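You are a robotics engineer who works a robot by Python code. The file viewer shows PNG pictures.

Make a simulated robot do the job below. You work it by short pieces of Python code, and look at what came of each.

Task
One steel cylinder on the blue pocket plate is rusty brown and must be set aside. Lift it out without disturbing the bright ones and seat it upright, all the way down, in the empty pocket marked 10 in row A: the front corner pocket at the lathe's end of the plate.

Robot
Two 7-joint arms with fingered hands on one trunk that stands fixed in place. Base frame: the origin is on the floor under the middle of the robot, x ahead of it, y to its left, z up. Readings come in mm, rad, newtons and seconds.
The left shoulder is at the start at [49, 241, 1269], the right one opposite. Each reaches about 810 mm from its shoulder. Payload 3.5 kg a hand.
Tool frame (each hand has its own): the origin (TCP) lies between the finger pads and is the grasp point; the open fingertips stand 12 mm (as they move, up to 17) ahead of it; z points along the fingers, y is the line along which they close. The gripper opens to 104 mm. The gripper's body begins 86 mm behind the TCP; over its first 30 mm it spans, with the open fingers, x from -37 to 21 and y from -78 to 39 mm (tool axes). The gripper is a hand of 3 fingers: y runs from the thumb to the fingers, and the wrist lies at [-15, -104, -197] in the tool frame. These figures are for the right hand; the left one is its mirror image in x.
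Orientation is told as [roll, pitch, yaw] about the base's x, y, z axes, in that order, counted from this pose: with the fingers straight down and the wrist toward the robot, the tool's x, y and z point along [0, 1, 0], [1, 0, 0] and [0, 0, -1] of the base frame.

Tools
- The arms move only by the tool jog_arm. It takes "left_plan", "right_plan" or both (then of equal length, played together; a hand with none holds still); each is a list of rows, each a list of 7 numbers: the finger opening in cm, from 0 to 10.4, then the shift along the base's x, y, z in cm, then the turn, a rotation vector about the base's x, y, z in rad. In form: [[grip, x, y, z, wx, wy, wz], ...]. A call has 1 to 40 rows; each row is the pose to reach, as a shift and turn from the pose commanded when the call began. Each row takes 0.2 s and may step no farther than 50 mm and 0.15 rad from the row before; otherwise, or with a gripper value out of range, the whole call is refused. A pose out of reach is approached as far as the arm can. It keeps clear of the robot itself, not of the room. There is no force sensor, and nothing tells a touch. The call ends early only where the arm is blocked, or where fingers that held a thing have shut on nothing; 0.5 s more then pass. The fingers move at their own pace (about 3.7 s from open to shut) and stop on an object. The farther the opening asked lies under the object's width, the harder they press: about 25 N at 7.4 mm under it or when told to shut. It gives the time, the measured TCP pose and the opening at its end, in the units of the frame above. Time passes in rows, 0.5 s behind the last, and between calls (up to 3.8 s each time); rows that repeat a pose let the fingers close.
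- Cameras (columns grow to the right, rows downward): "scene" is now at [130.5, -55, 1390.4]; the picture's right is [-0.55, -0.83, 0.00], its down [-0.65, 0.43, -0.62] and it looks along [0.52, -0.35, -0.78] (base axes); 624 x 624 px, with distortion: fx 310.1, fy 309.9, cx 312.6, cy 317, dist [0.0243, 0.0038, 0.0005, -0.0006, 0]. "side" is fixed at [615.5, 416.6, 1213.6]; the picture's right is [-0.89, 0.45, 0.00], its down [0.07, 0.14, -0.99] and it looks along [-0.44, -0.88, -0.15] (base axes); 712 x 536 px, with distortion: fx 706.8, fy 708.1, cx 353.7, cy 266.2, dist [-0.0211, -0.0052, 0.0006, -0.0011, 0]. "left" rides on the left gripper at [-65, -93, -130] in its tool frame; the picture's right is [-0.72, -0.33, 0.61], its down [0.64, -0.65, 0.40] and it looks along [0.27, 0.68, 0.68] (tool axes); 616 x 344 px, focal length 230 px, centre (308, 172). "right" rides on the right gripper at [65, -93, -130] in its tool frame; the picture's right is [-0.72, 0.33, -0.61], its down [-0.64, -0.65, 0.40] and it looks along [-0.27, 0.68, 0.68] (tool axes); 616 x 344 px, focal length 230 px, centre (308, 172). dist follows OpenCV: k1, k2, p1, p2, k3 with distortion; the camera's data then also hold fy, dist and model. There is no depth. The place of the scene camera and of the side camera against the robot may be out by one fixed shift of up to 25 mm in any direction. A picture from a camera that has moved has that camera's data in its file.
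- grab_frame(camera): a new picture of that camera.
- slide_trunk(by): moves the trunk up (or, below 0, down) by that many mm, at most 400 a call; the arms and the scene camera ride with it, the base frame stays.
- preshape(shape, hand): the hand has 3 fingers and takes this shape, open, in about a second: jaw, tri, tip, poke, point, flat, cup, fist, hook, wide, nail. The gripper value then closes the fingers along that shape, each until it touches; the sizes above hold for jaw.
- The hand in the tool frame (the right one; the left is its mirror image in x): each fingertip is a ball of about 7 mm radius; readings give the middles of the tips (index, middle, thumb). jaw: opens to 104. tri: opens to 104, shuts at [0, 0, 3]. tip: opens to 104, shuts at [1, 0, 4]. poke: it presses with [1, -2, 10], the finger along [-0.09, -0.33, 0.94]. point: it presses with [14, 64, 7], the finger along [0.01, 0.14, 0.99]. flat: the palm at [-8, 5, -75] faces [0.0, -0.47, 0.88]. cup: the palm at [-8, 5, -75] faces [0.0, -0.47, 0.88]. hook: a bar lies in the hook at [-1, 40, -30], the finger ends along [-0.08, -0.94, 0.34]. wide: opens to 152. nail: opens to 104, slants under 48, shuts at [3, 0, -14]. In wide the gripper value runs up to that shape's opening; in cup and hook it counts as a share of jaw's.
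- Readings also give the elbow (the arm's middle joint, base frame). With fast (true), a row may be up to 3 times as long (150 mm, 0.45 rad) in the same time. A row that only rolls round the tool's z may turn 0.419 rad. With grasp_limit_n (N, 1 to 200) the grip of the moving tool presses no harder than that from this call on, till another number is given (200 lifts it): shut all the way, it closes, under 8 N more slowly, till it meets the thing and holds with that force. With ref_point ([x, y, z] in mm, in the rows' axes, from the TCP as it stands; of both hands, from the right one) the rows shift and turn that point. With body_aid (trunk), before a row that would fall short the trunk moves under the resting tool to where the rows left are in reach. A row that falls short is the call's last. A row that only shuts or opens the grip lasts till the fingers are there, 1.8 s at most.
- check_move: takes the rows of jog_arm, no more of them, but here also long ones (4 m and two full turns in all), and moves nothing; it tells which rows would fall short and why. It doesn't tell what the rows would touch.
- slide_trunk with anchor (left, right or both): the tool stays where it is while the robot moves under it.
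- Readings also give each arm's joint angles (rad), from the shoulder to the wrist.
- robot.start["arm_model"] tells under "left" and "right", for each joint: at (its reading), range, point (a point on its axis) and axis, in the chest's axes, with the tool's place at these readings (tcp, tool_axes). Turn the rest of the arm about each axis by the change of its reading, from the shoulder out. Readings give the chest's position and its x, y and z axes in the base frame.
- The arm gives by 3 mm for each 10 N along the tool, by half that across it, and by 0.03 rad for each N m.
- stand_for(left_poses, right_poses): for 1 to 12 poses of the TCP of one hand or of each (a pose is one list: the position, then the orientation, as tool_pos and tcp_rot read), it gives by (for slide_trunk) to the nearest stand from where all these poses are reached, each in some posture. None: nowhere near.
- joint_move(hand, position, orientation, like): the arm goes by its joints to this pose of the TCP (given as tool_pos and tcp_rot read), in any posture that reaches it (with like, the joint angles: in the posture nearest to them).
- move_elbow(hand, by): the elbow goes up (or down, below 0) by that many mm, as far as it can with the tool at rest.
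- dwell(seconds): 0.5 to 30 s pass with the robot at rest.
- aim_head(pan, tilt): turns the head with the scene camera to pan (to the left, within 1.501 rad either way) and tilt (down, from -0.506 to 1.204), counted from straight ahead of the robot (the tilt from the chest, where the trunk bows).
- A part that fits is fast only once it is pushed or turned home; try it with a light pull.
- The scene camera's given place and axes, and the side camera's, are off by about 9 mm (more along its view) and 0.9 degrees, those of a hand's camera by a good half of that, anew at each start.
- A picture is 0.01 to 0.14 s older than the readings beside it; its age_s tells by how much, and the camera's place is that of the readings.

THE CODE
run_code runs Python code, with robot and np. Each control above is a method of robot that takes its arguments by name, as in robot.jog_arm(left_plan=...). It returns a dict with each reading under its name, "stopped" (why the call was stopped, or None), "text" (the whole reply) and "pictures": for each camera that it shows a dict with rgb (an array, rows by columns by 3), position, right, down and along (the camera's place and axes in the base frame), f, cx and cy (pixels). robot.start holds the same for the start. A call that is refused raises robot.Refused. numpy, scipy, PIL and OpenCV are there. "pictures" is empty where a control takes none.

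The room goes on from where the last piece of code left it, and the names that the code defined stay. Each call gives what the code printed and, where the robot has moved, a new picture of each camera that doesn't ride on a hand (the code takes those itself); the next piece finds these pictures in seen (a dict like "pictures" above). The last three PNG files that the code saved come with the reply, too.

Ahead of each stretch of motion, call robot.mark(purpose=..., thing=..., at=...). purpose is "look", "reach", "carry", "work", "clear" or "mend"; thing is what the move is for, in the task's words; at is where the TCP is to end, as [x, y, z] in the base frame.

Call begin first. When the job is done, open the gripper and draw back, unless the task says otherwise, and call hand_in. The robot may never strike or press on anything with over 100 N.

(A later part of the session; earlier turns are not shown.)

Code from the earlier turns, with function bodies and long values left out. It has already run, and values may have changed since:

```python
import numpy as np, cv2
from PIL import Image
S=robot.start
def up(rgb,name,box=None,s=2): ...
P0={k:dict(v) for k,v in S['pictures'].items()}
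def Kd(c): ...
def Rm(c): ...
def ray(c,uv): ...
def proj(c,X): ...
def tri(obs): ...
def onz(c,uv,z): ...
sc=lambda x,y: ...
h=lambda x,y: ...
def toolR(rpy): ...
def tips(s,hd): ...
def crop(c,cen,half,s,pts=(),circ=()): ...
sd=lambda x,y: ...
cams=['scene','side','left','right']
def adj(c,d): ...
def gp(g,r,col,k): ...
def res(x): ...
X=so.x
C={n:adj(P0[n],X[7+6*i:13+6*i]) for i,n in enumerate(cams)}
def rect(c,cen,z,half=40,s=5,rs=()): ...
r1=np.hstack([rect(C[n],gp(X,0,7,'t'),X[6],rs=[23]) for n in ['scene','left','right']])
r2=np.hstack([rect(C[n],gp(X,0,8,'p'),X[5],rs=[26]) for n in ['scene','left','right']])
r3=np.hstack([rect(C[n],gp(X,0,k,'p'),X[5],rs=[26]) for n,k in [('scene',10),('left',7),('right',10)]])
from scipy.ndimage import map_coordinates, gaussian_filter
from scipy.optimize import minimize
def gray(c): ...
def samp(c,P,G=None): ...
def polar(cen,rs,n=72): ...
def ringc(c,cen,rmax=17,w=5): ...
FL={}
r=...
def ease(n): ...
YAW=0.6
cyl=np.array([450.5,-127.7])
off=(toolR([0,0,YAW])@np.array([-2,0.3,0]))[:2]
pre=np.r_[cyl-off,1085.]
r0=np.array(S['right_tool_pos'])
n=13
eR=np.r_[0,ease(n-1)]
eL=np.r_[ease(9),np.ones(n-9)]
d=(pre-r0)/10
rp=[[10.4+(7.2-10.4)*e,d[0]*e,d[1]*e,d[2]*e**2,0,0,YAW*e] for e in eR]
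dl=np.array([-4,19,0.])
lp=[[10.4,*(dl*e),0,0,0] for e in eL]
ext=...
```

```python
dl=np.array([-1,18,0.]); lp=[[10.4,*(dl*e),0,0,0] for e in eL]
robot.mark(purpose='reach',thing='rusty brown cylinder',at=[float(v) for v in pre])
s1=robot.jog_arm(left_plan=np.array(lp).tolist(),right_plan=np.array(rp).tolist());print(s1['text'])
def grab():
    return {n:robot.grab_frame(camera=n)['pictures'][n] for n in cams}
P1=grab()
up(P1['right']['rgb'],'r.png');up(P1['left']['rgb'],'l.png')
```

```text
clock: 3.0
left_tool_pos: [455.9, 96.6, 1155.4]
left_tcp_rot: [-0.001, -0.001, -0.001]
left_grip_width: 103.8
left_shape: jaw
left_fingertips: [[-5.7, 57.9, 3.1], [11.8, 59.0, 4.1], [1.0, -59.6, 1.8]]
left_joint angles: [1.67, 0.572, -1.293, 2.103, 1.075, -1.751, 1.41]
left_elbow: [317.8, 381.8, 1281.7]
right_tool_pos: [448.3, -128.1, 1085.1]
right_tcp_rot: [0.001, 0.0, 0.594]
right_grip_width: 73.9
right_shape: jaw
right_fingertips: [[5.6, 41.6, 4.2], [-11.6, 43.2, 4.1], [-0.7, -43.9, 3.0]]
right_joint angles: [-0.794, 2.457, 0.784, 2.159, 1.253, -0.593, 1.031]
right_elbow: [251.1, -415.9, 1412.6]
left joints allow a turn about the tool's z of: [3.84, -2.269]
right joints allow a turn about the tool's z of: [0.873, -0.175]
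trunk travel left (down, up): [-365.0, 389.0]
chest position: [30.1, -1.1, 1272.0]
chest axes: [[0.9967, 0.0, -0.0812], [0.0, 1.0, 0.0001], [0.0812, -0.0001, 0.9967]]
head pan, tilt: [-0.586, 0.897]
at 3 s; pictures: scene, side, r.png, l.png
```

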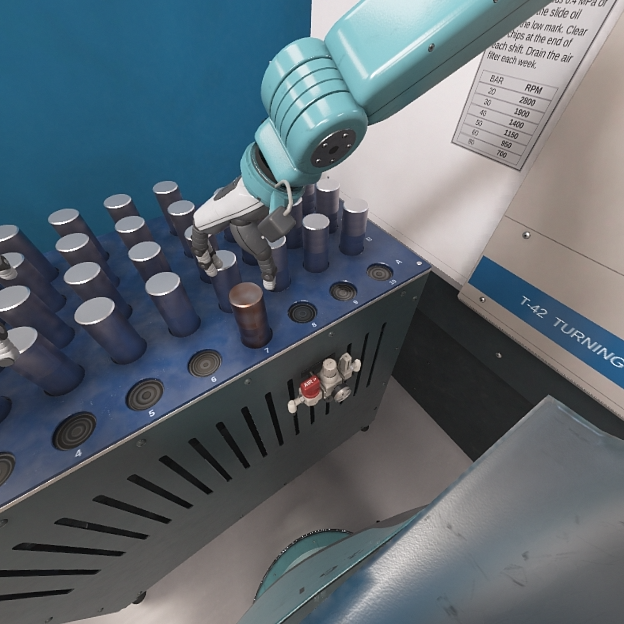

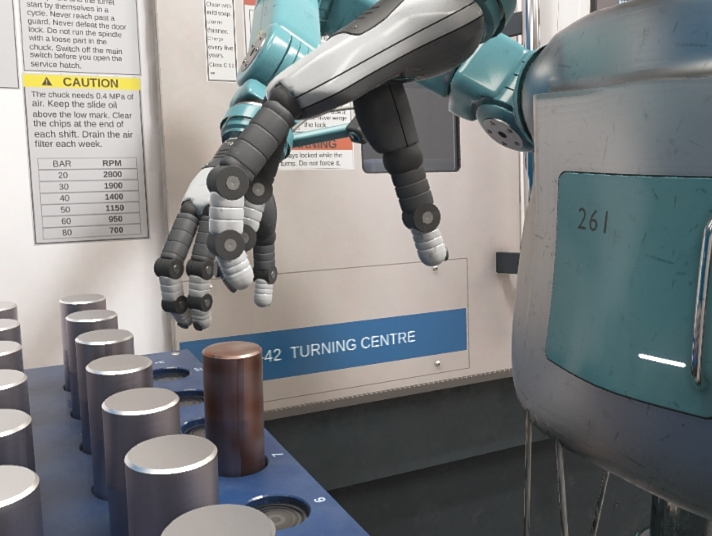

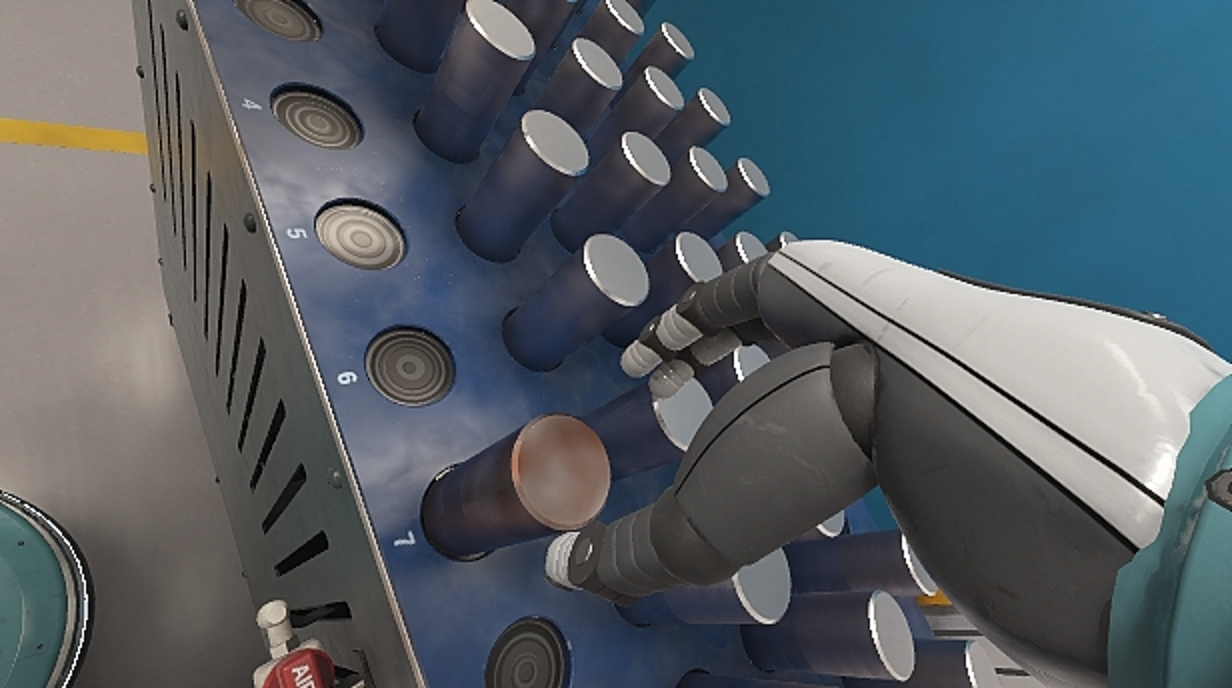

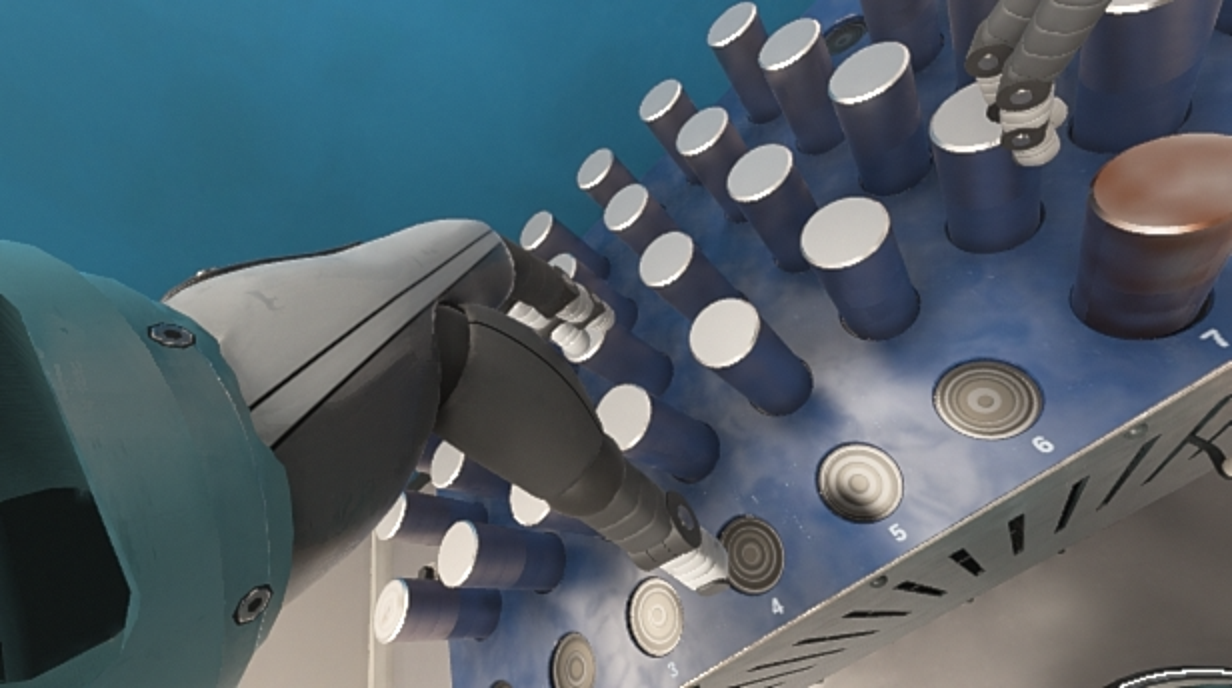

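```python
def corr(P): return {n:adj(P[n],X[7+6*i:13+6*i]) for i,n in enumerate(cams)}
C1=corr(P1)
for n,ks in {'left':[3,4,5,6],'right':[4,5,6]}.items():
    for k in ks:
        q,f=ringc(C1[n],np.r_[gp(X,0,k,'p')[:2],938.5]);print(n,k,q.round(1),gp(X,0,k,'p').round(1),round(f,2))
r1=np.hstack([rect(C1[n],cyl,1048,rs=[24]) for n in ['scene','left','right']])
r2=np.hstack([rect(C1[n],[449.8,-128],945.5,rs=[26]) for n in ['scene','left','right']])
Image.fromarray(np.vstack([r1,r2])).save('t.png')
ims=[]
for cam in cams:
    c=C1[cam];T=tips(s1,'right');p=proj(c,T);r=7*c['f']/((T-c['position'])@c['along'])
    row=[]
    for cen in (p[:2].mean(0),p[2]):
        a,o=crop(c,cen,30,6,p,r);row.append(a);print(cam,o)
    ims.append(np.hstack(row))
Image.fromarray(np.vstack([np.hstack(ims[0:2]),np.hstack(ims[2:4])])).save('t2.png')
```

```text
left 3 [451.7 243.4 938.5] [448.6 241.6 945.6] 0.3
left 4 [451.7 151.1 938.5] [448.6 149.2 945.6] 0.17
left 5 [442.4  48.6 938.5] [448.6  56.7 945.6] 0.63
left 6 [451.3 -33.7 938.5] [448.5 -35.7 945.6] 0.37
right 4 [449.4 151.8 938.5] [448.6 149.2 945.6] 0.38
right 5 [449.   59.4 938.5] [448.6  56.7 945.6] 0.49
right 6 [448.8 -33.5 938.5] [448.5 -35.7 945.6] 0.39
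scene (185, 237)
scene (240, 254)
side (163, 289)
side (232, 268)
left (496, 35)
left (697, 14)
right (294, 158)
right (255, 254)
at 3 s; pictures: t.png, t2.png
```

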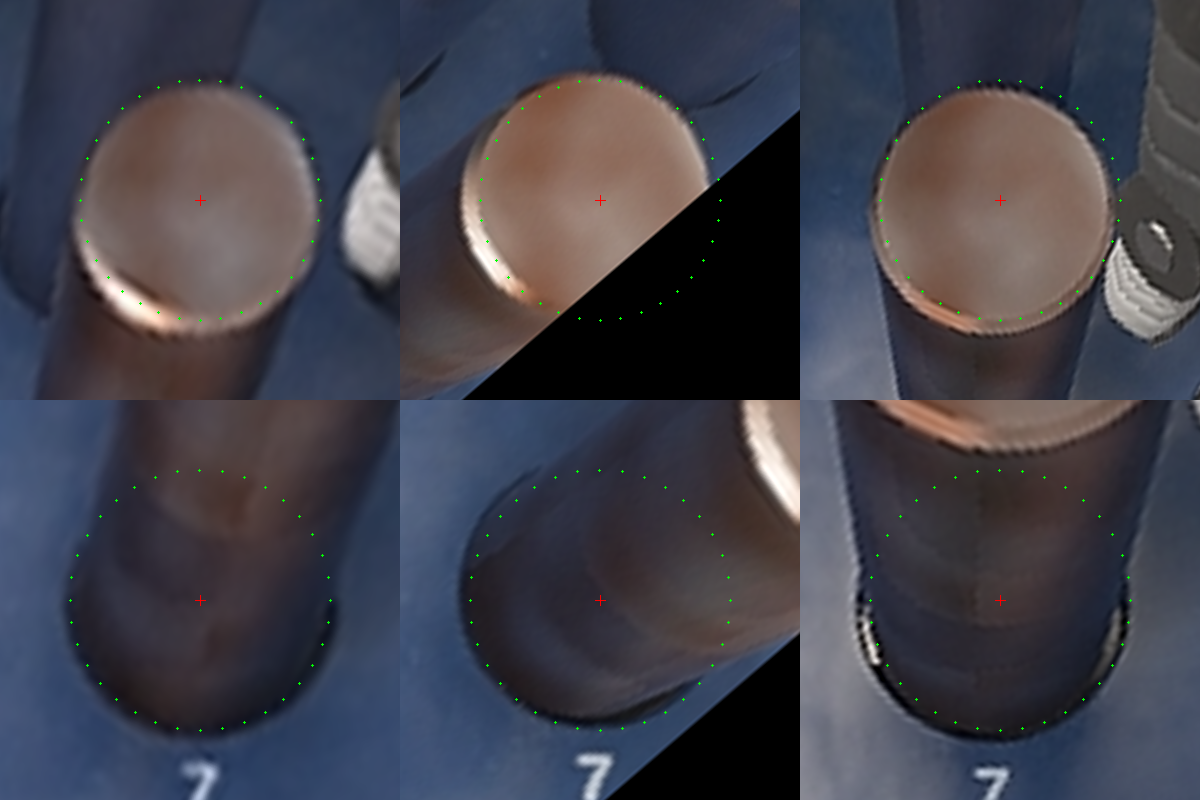

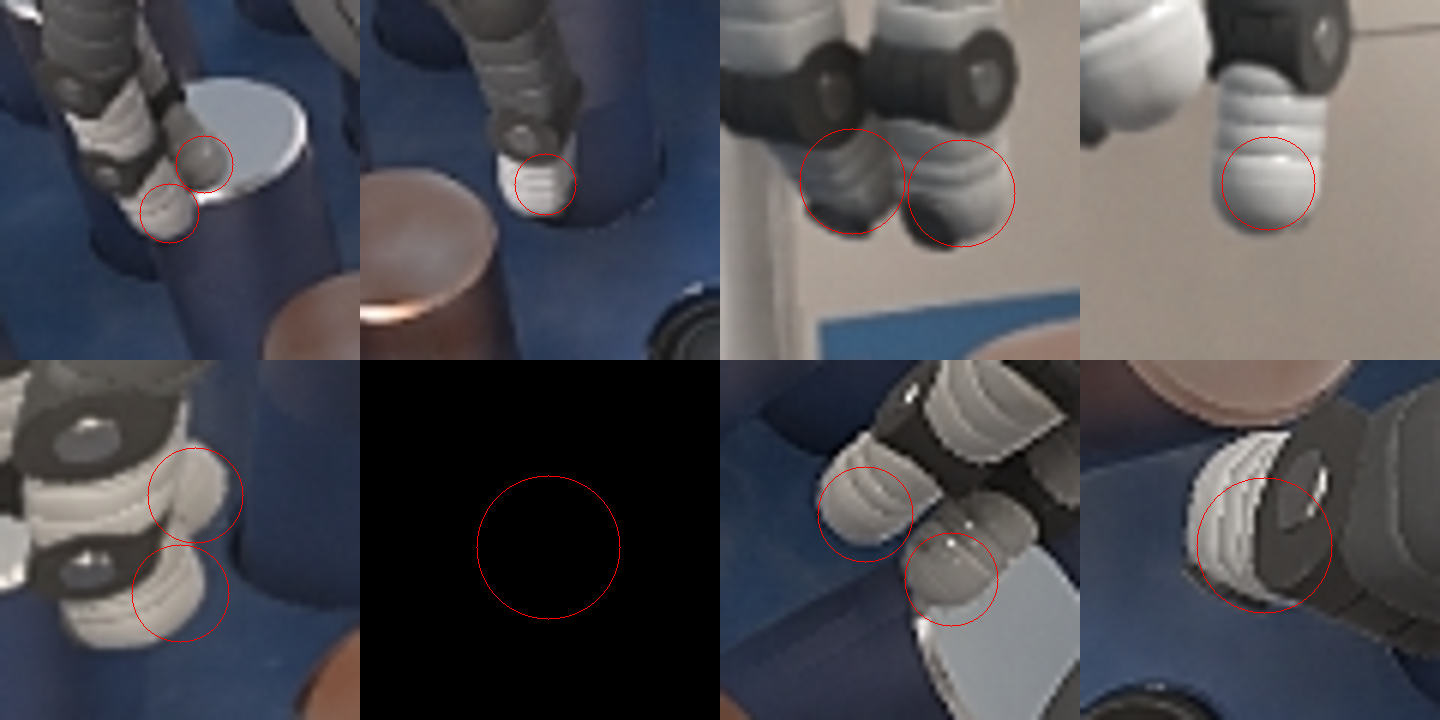

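```python
cmd=pre.copy()
def move(to,n,g0,g1=None,extra=(),**kw):
    global cmd
    to=np.array(to,float);d=(to-cmd)/10;g1=g0 if g1 is None else g1
    rows=[[g0+(g1-g0)*e,*(d*e),0,0,0] for e in ease(n)]+[[g,*d,0,0,0] for g in extra]
    s=robot.jog_arm(right_plan=np.array(rows).tolist(),**kw);cmd=to;show(s);return s
def show(s): print(s['stopped'],{k:s[k] for k in s if k.startswith('right') or k=='clock'})
gpos=np.r_[pre[0],pre[1]-0.5,1026.]
robot.mark(purpose='reach',thing='rusty brown cylinder',at=gpos.tolist())
s2=move(gpos,6,7.2,extra=[0.0])
P2=grab();up(P2['right']['rgb'],'r.png');up(P2['left']['rgb'],'l.png');up(P2['side']['rgb'],'side.png',(100,250,350,500),4)
```

```text
None {'clock': 6.6, 'right_tool_pos': [449.0, -127.5, 1025.2], 'right_tcp_rot': [0.002, -0.003, 0.603], 'right_grip_width': 39.0, 'right_shape': 'jaw', 'right_fingertips': [[5.9, 27.7, 3.9], [-12.0, 27.5, 4.6], [-0.5, -28.8, 3.1]], 'right_joint angles': [-0.986, 2.454, 0.787, 2.143, 0.956, -0.59, 1.196], 'right_elbow': [273.0, -415.8, 1370.2], "right joints allow a turn about the tool's z of": [0.524, -0.175]}
at 7 s; pictures: scene, side, r.png, l.png, side.png
```

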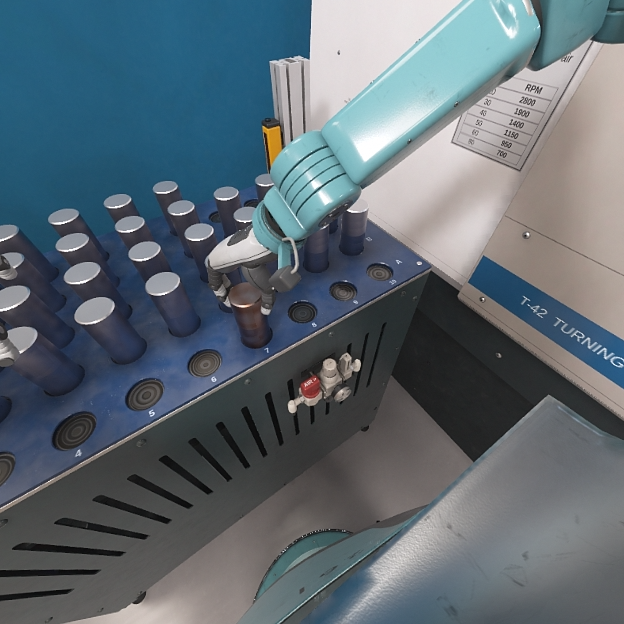

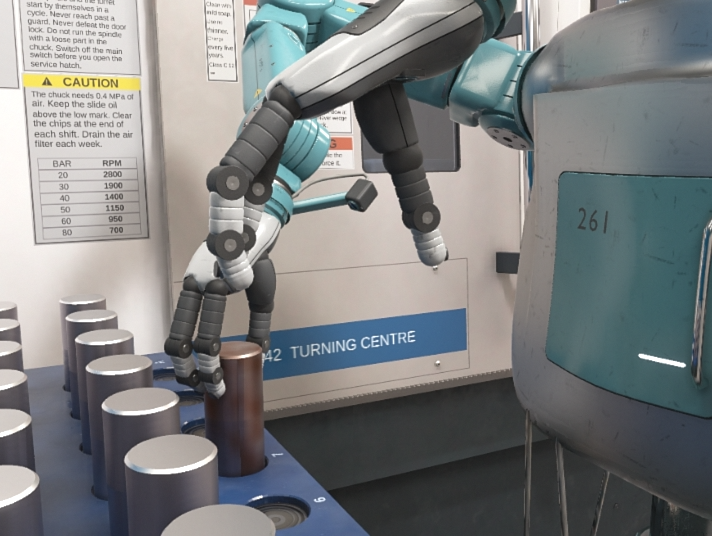

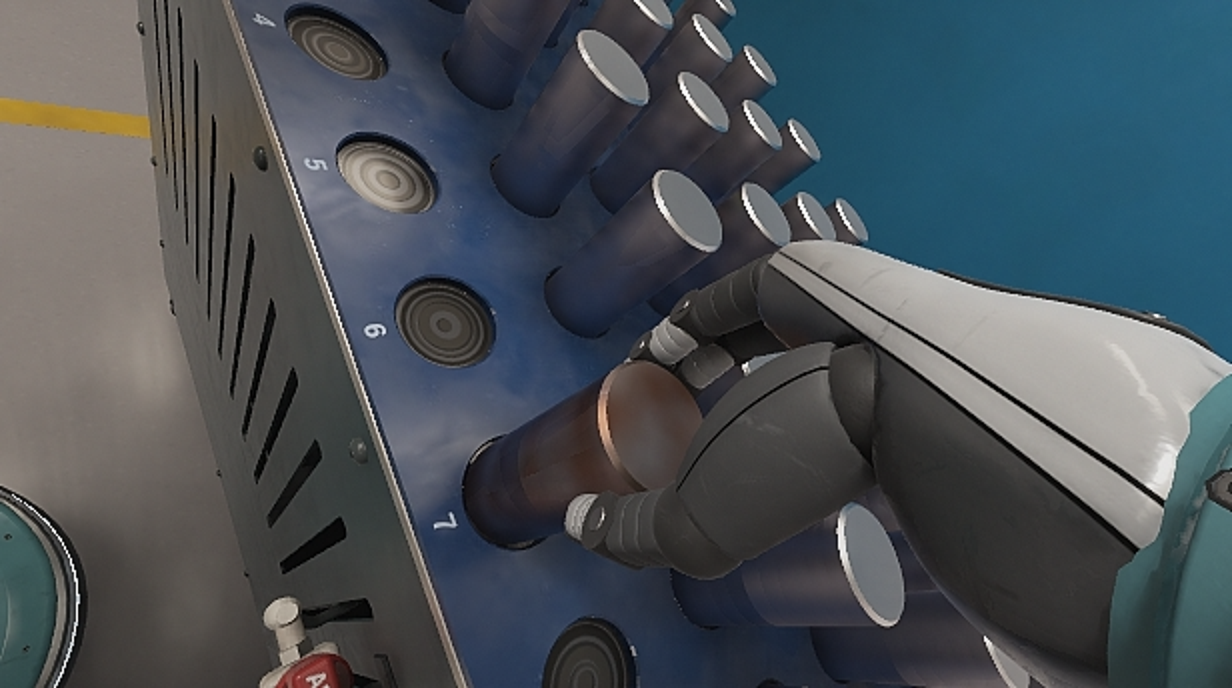

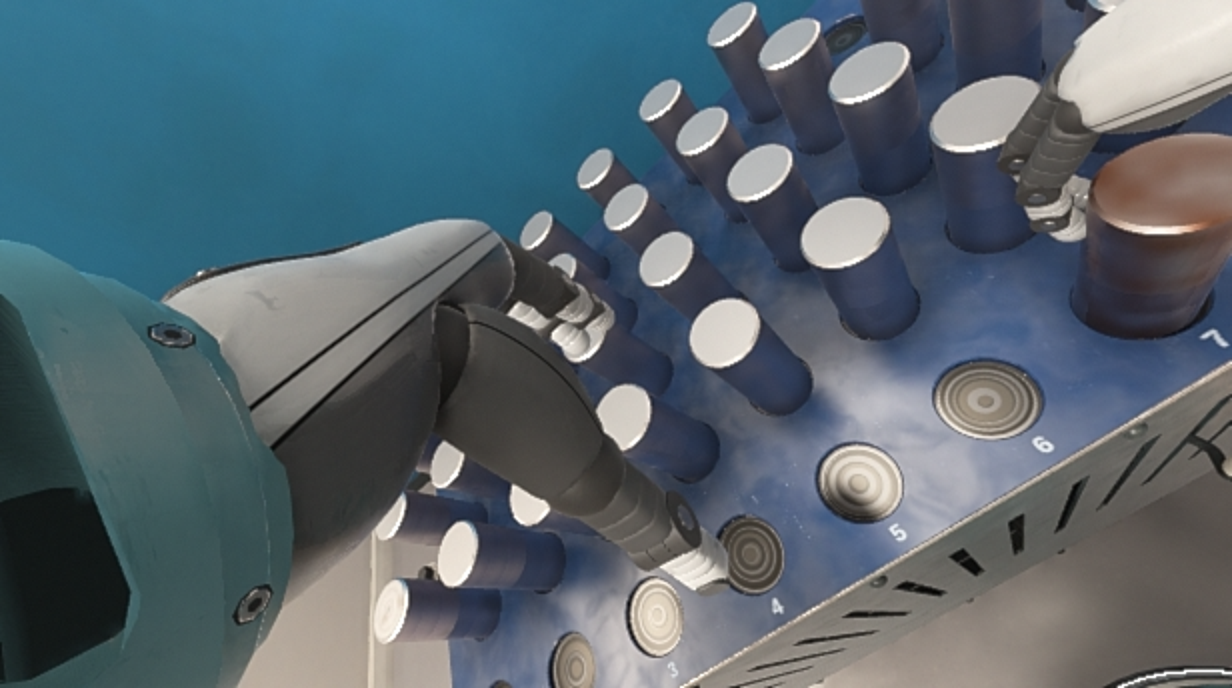

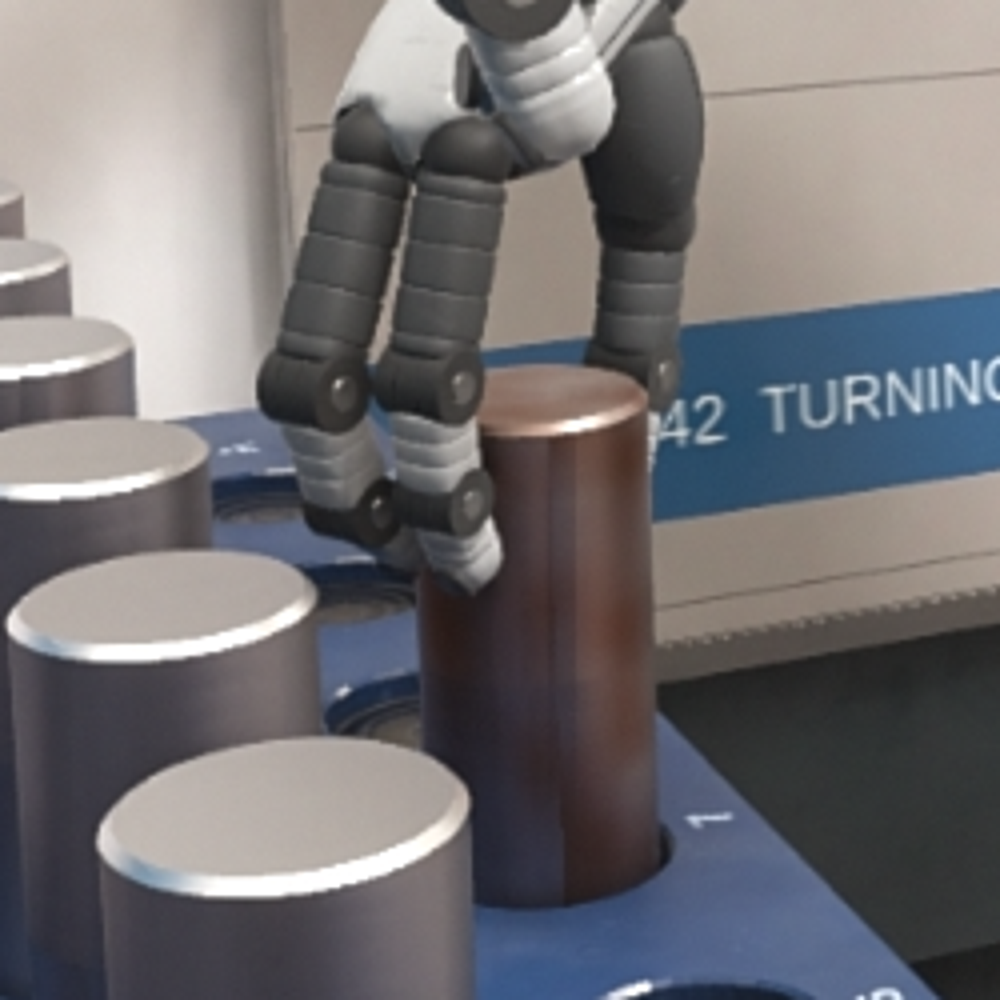

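```python
lift=gpos+[0,0,42]
robot.mark(purpose='carry',thing='rusty brown cylinder',at=lift.tolist())
s3=move(lift,7,0.0)
P3=grab();up(P3['right']['rgb'],'r.png');up(P3['left']['rgb'],'l.png');up(P3['side']['rgb'],'side.png',(100,250,350,500),4)
```

```text
None {'clock': 9.1, 'right_tool_pos': [450.7, -127.1, 1069.3], 'right_tcp_rot': [0.0, -0.001, 0.601], 'right_grip_width': 37.6, 'right_shape': 'jaw', 'right_fingertips': [[5.9, 27.7, 3.9], [-12.1, 26.1, 4.2], [-0.2, -29.8, 3.8]], 'right_joint angles': [-0.831, 2.463, 0.764, 2.161, 1.166, -0.572, 1.086], 'right_elbow': [256.6, -414.1, 1403.4], "right joints allow a turn about the tool's z of": [0.698, -0.175]}
at 9 s; pictures: scene, side, r.png, l.png, side.png
```

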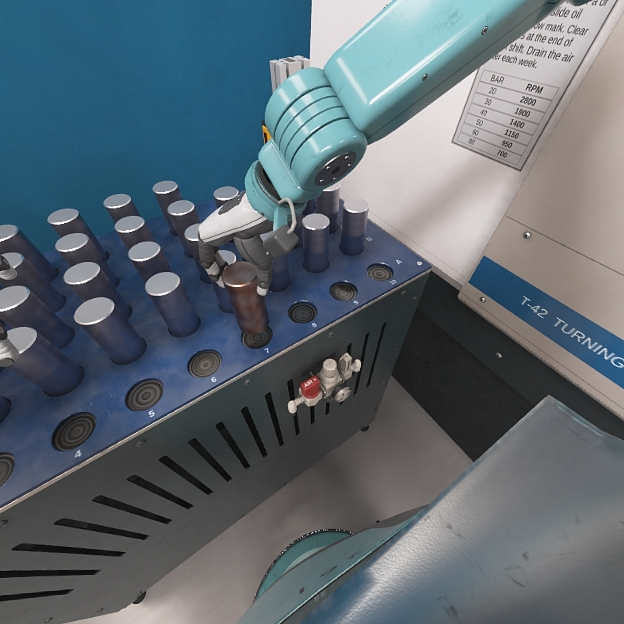

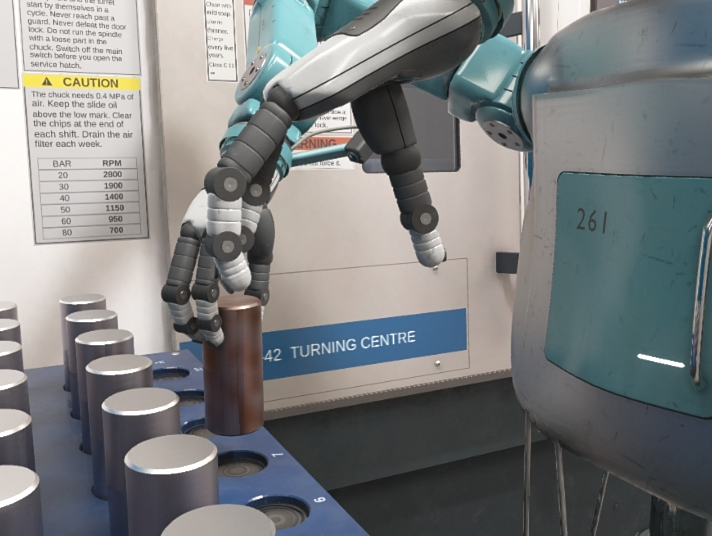

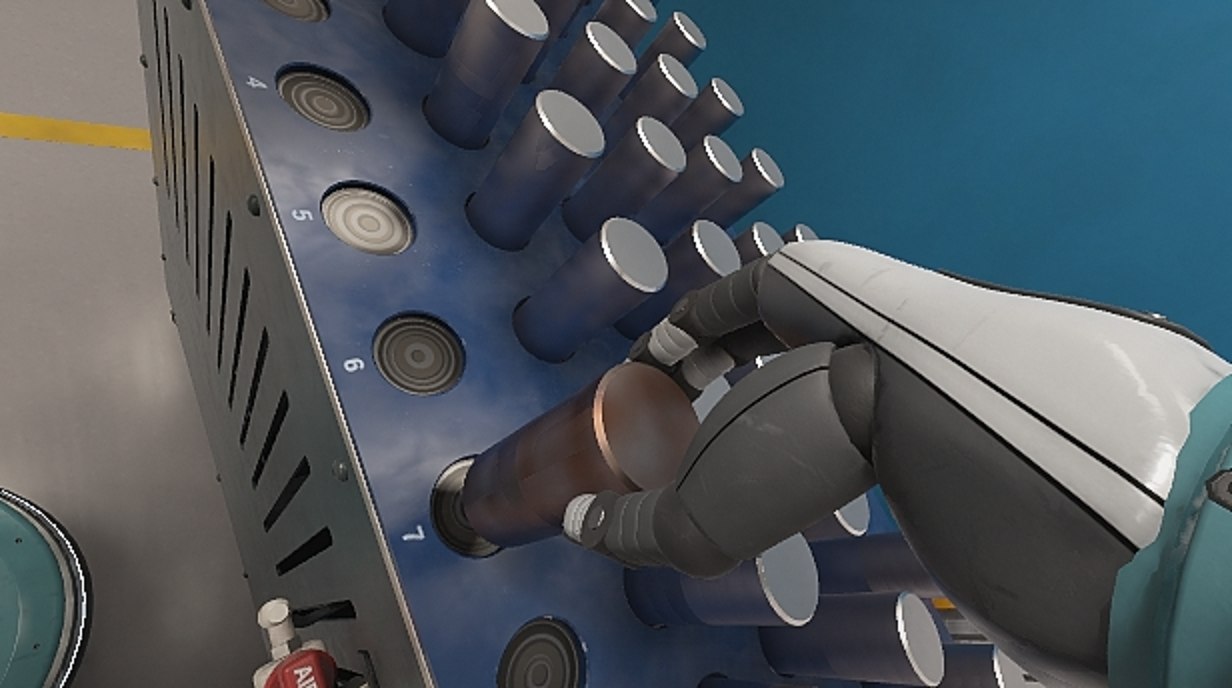

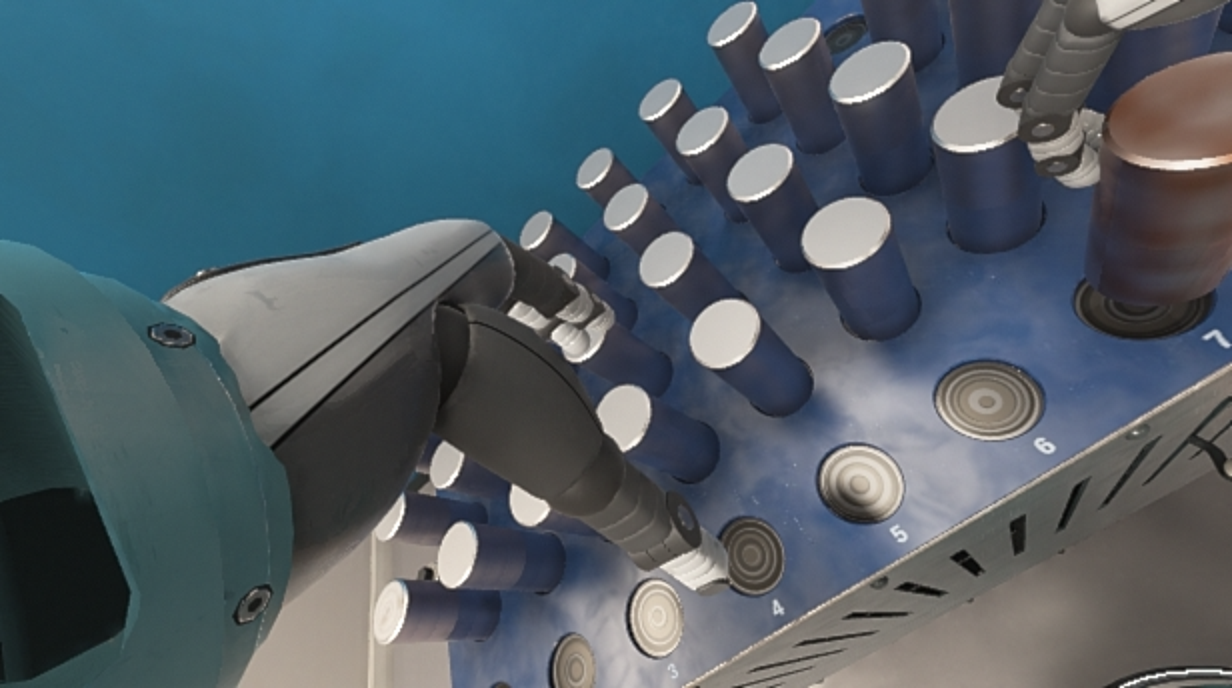

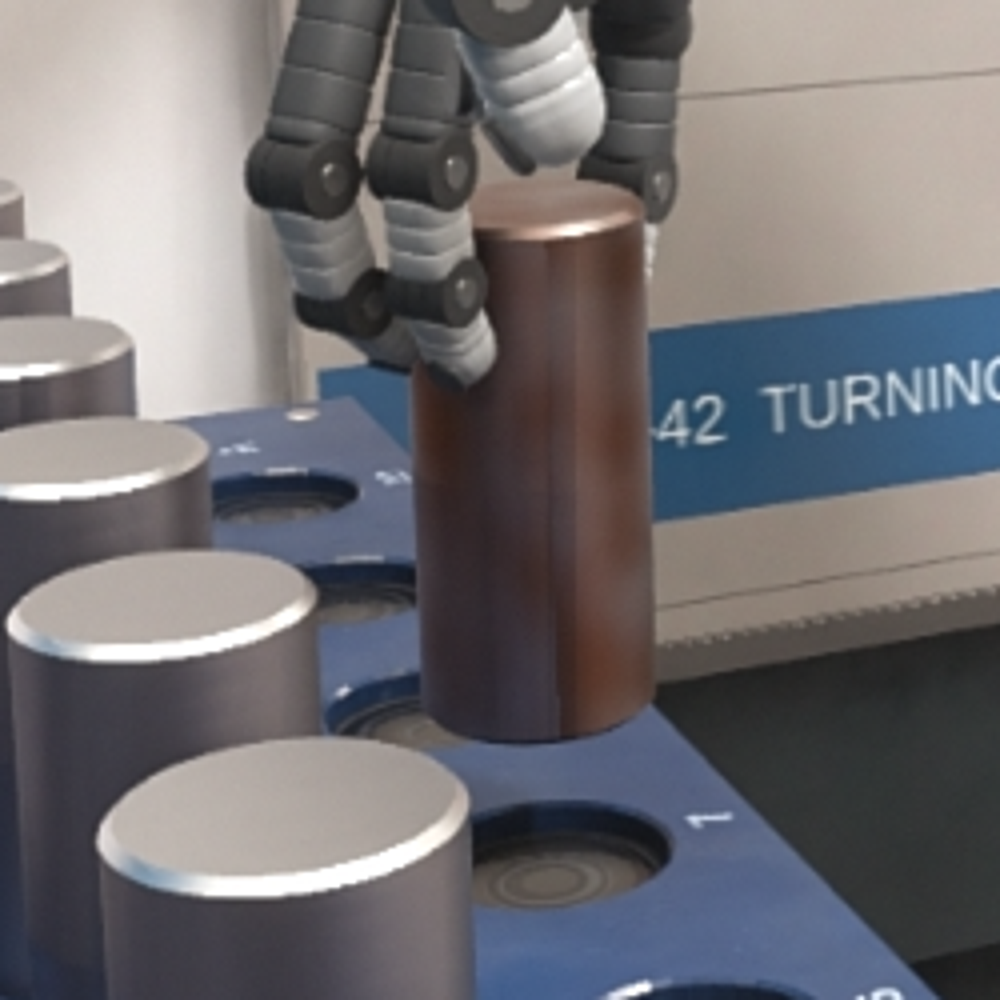

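```python
over=np.array([gpos[0],gpos[1]-278.3,1044.])
d=(over-cmd)/10;e=ease(15)
rows=[[0,d[0]*a,d[1]*a,d[2]*a**6,0,0,0] for a in e]
ck=robot.check_move(right_plan=np.array(rows).tolist())['text'];print(ck)
if 'every row is in reach' in ck:
    robot.mark(purpose='carry',thing='rusty brown cylinder',at=over.tolist())
    s4=robot.jog_arm(right_plan=np.array(rows).tolist());cmd=over.copy();show(s4)
    P4=grab();up(P4['right']['rgb'],'r.png');up(P4['scene']['rgb'],'s.png',(320,180,440,300),8);up(P4['side']['rgb'],'side.png',(100,260,240,400),7)
```

```text
every row is in reach
right fingertips at the last pose, as now bent (base frame): [[469.0, -385.0, 1040.0], [478.0, -401.0, 1040.0], [425.0, -423.0, 1041.0]]
None {'clock': 13.2, 'right_tool_pos': [450.2, -405.6, 1045.2], 'right_tcp_rot': [0.002, -0.001, 0.601], 'right_grip_width': 37.5, 'right_shape': 'jaw', 'right_fingertips': [[5.9, 27.7, 3.9], [-12.1, 26.1, 4.2], [-0.2, -29.8, 3.8]], 'right_joint angles': [-0.538, 1.726, 0.431, 1.824, 1.897, -0.742, -0.412], 'right_elbow': [107.1, -538.2, 1301.2], "right joints allow a turn about the tool's z of": [3.316, -2.618]}
at 13 s; pictures: scene, side, r.png, s.png, side.png
```

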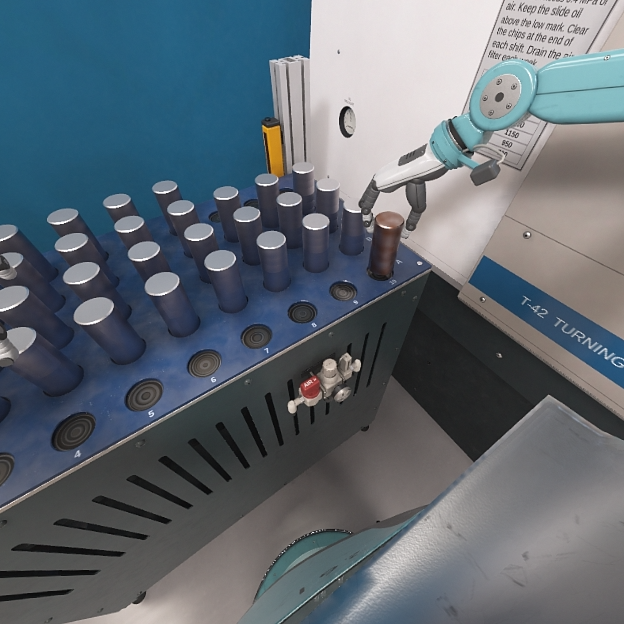

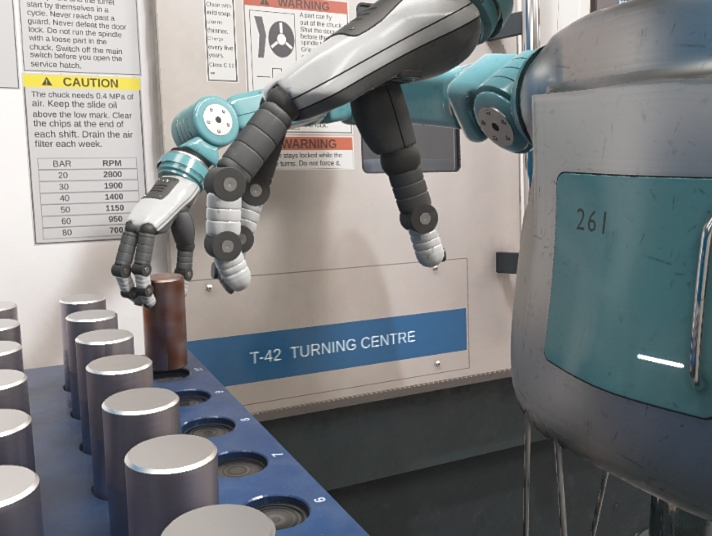

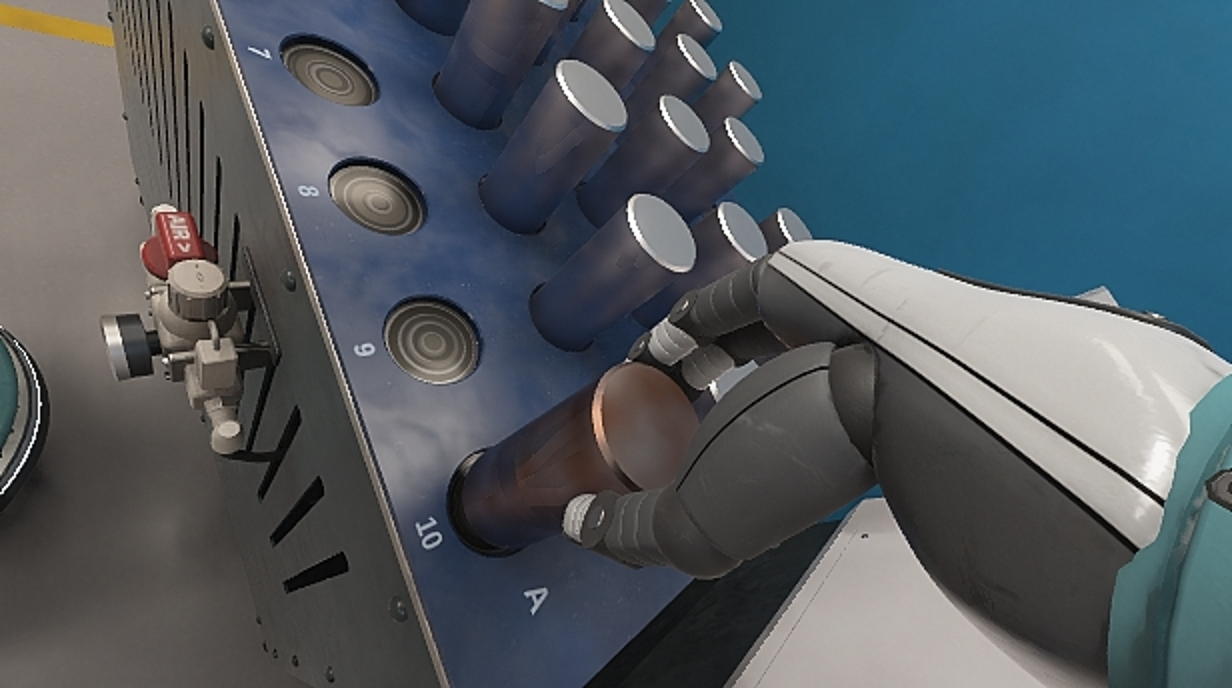

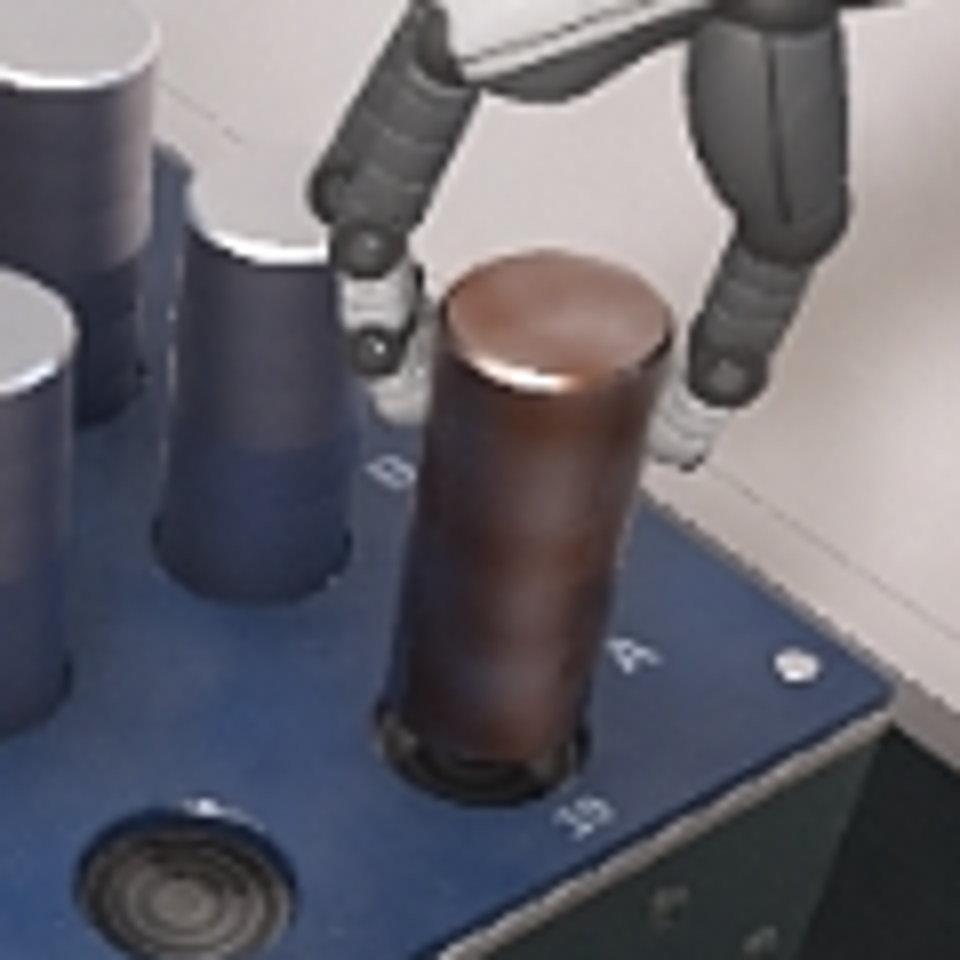

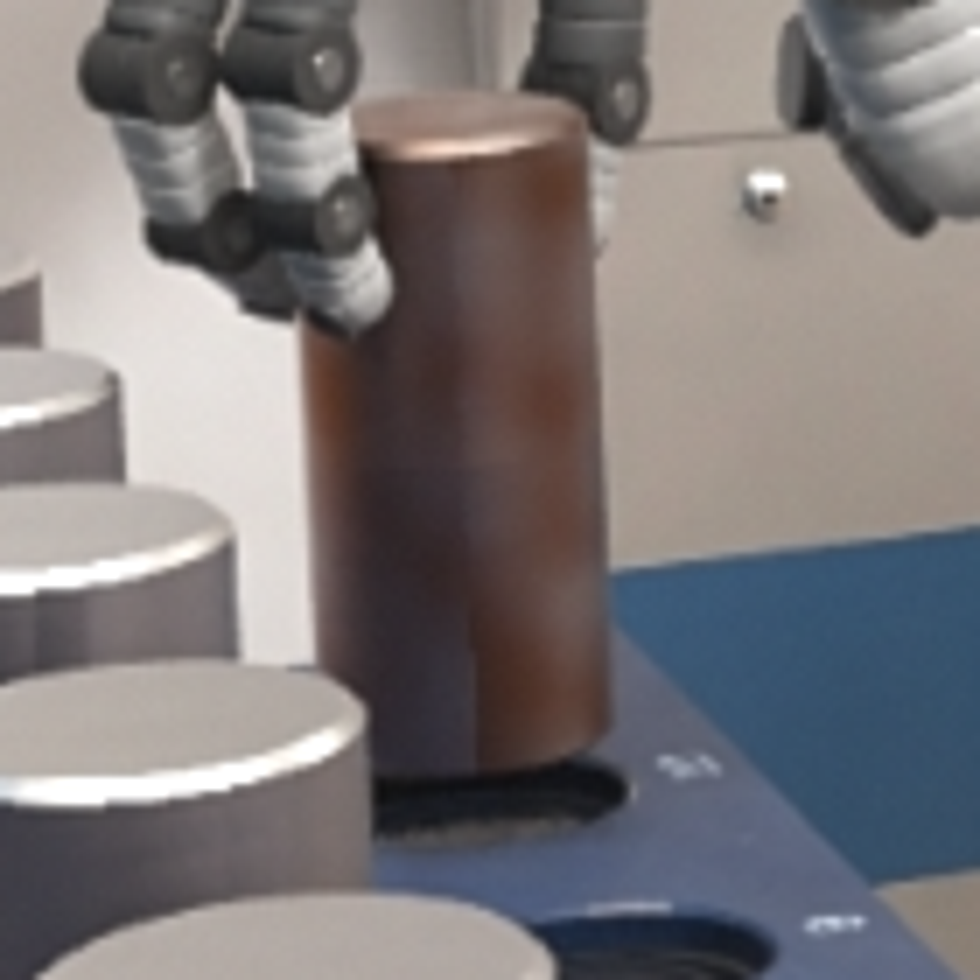

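```python
C4=corr(P4)
def vrect(c,xy,z0=900,z1=1090,half=40,s=5,gain=1.7):
    v=np.array(xy)-c['position'][:2];v/=np.linalg.norm(v);u=np.array([v[1],-v[0]])
    a=(np.arange(2*half*s)+.5)/s-half;z=z1-(np.arange((z1-z0)*s)+.5)/s
    A,Z=np.meshgrid(a,z)
    p=proj(c,np.c_[xy[0]+u[0]*A.ravel(),xy[1]+u[1]*A.ravel(),Z.ravel()]).reshape(A.shape+(2,)).astype(np.float32)
    im=cv2.remap(np.asarray(c['rgb']).astype(np.uint8),p[...,0],p[...,1],cv2.INTER_CUBIC)
    im=np.clip(im*gain,0,255).astype(np.uint8)
    for r,col in [(0,(255,0,0)),(24,(0,255,0)),(-24,(0,255,0)),(26.5,(255,255,0)),(-26.5,(255,255,0))]:
        im[::6,int((half+r)*s)]=col
    print(u)
    return im
A10=[449.9,-406]
Image.fromarray(np.hstack([vrect(C4[n],A10) for n in ('side','scene','right')])).save('t.png')
C2=corr(P2)
Image.fromarray(np.hstack([vrect(C2[n],[449.8,-128]) for n in ('side','scene','right')])).save('t2.png')
for nm,CC,ks in [('at7',C2,[4,5,6]),('at10',C4,[7,8,9])]:
    for k in ks:
        q,f=ringc(CC['right'],np.r_[gp(X,0,k,'p')[:2]+[1,1],938.5],w=3);print(nm,k,q.round(1),(q-CC['right']['position']).round(1),round(f,2))
```

```text
[-0.982  0.19 ]
[-0.764 -0.646]
[-0.046 -0.999]
[-0.96   0.279]
[-0.28 -0.96]
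[-0.05  -0.999]
at7 4 [448.3 152.6 938.5] [ 115.7  274.6 -215.3] 0.25
at7 5 [447.9  59.9 938.5] [ 115.4  182.  -215.3] 0.8
at7 6 [447.7 -32.8 938.5] [ 115.2   89.3 -215.3] 0.3
at10 7 [ 448.8 -125.1  938.5] [ 115.8  275.5 -236.5] 0.38
at10 8 [ 448.7 -218.6  938.5] [ 115.7  182.  -236.5] 0.84
at10 9 [ 448.9 -311.8  938.5] [ 115.9   88.7 -236.5] 0.58
at 13 s; pictures: t.png, t2.png
```

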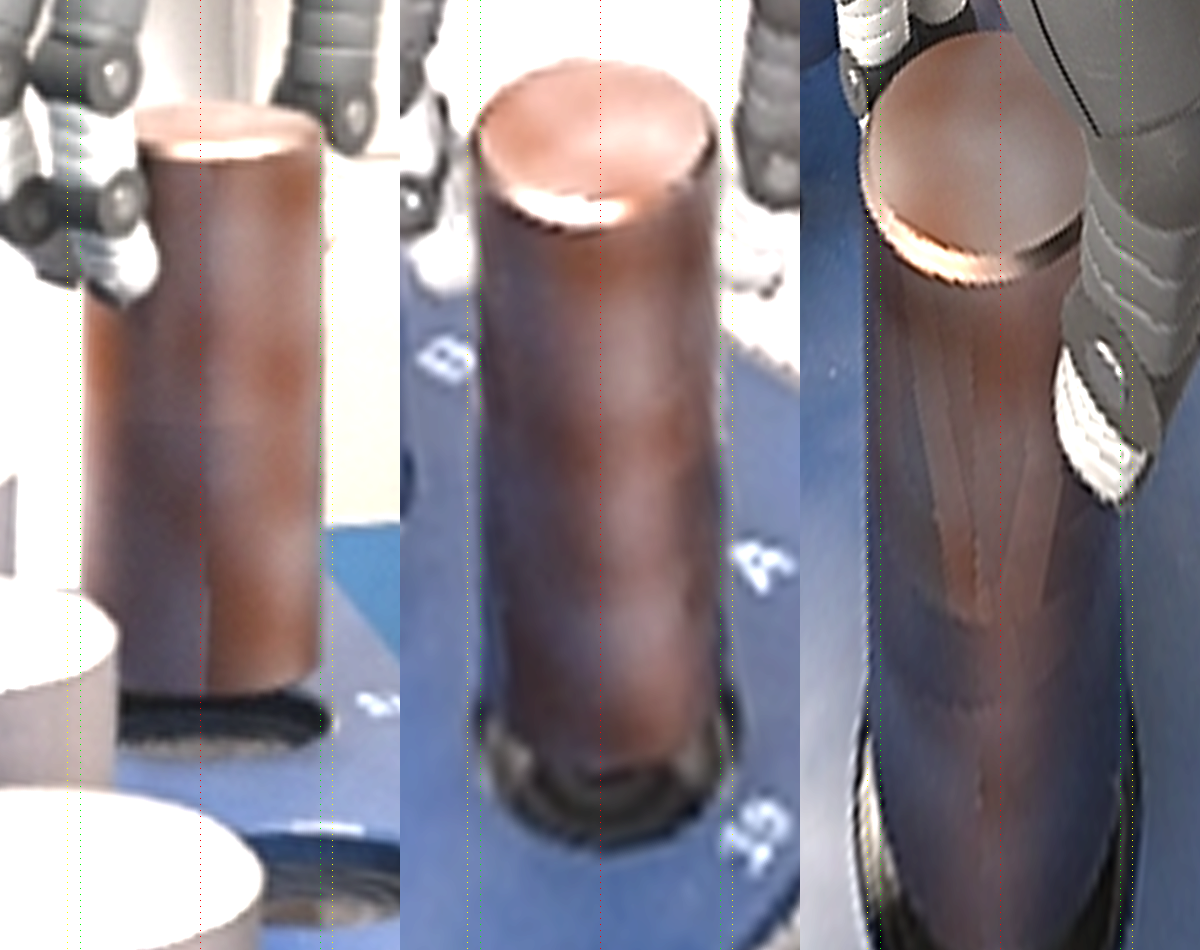

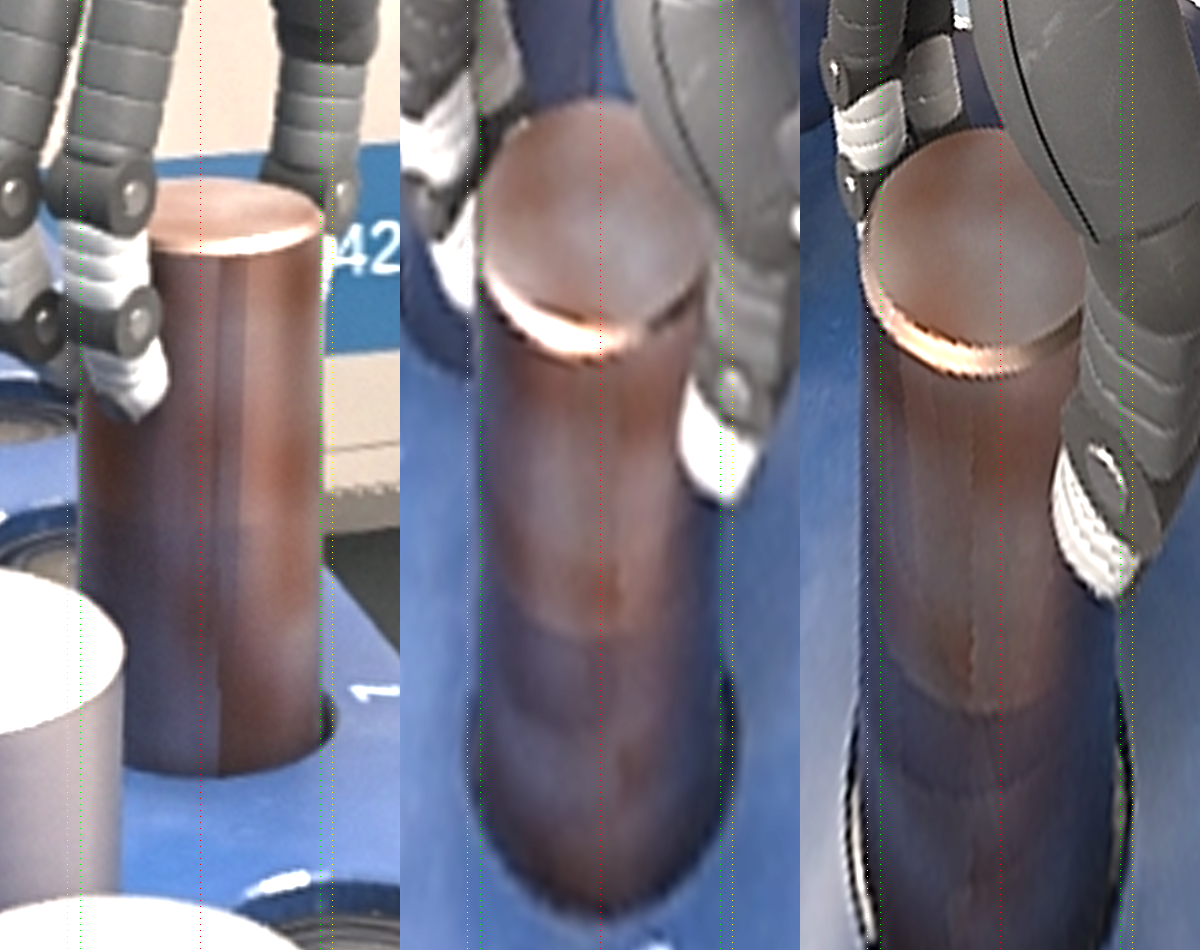

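```python
seat=cmd+[-0.2,-0.3,-21]
robot.mark(purpose='carry',thing='rusty brown cylinder',at=seat.tolist())
s5=move(seat,7,0.0)
P5=grab();C5=corr(P5);up(P5['right']['rgb'],'r.png')
Image.fromarray(np.hstack([vrect(C5[n],A10) for n in ('side','scene','right')])).save('t.png')
```

```text
None {'clock': 14.7, 'right_tool_pos': [448.9, -407.0, 1027.5], 'right_tcp_rot': [0.0, -0.003, 0.601], 'right_grip_width': 37.5, 'right_shape': 'jaw', 'right_fingertips': [[5.9, 27.7, 3.9], [-12.1, 26.1, 4.2], [-0.2, -29.8, 3.8]], 'right_joint angles': [-0.595, 1.744, 0.419, 1.817, 1.909, -0.672, -0.435], 'right_elbow': [104.2, -532.1, 1301.7], "right joints allow a turn about the tool's z of": [3.316, -2.443]}
[-0.982  0.19 ]
[-0.763 -0.647]
[-0.05  -0.999]
at 15 s; pictures: scene, side, r.png, t.png
```

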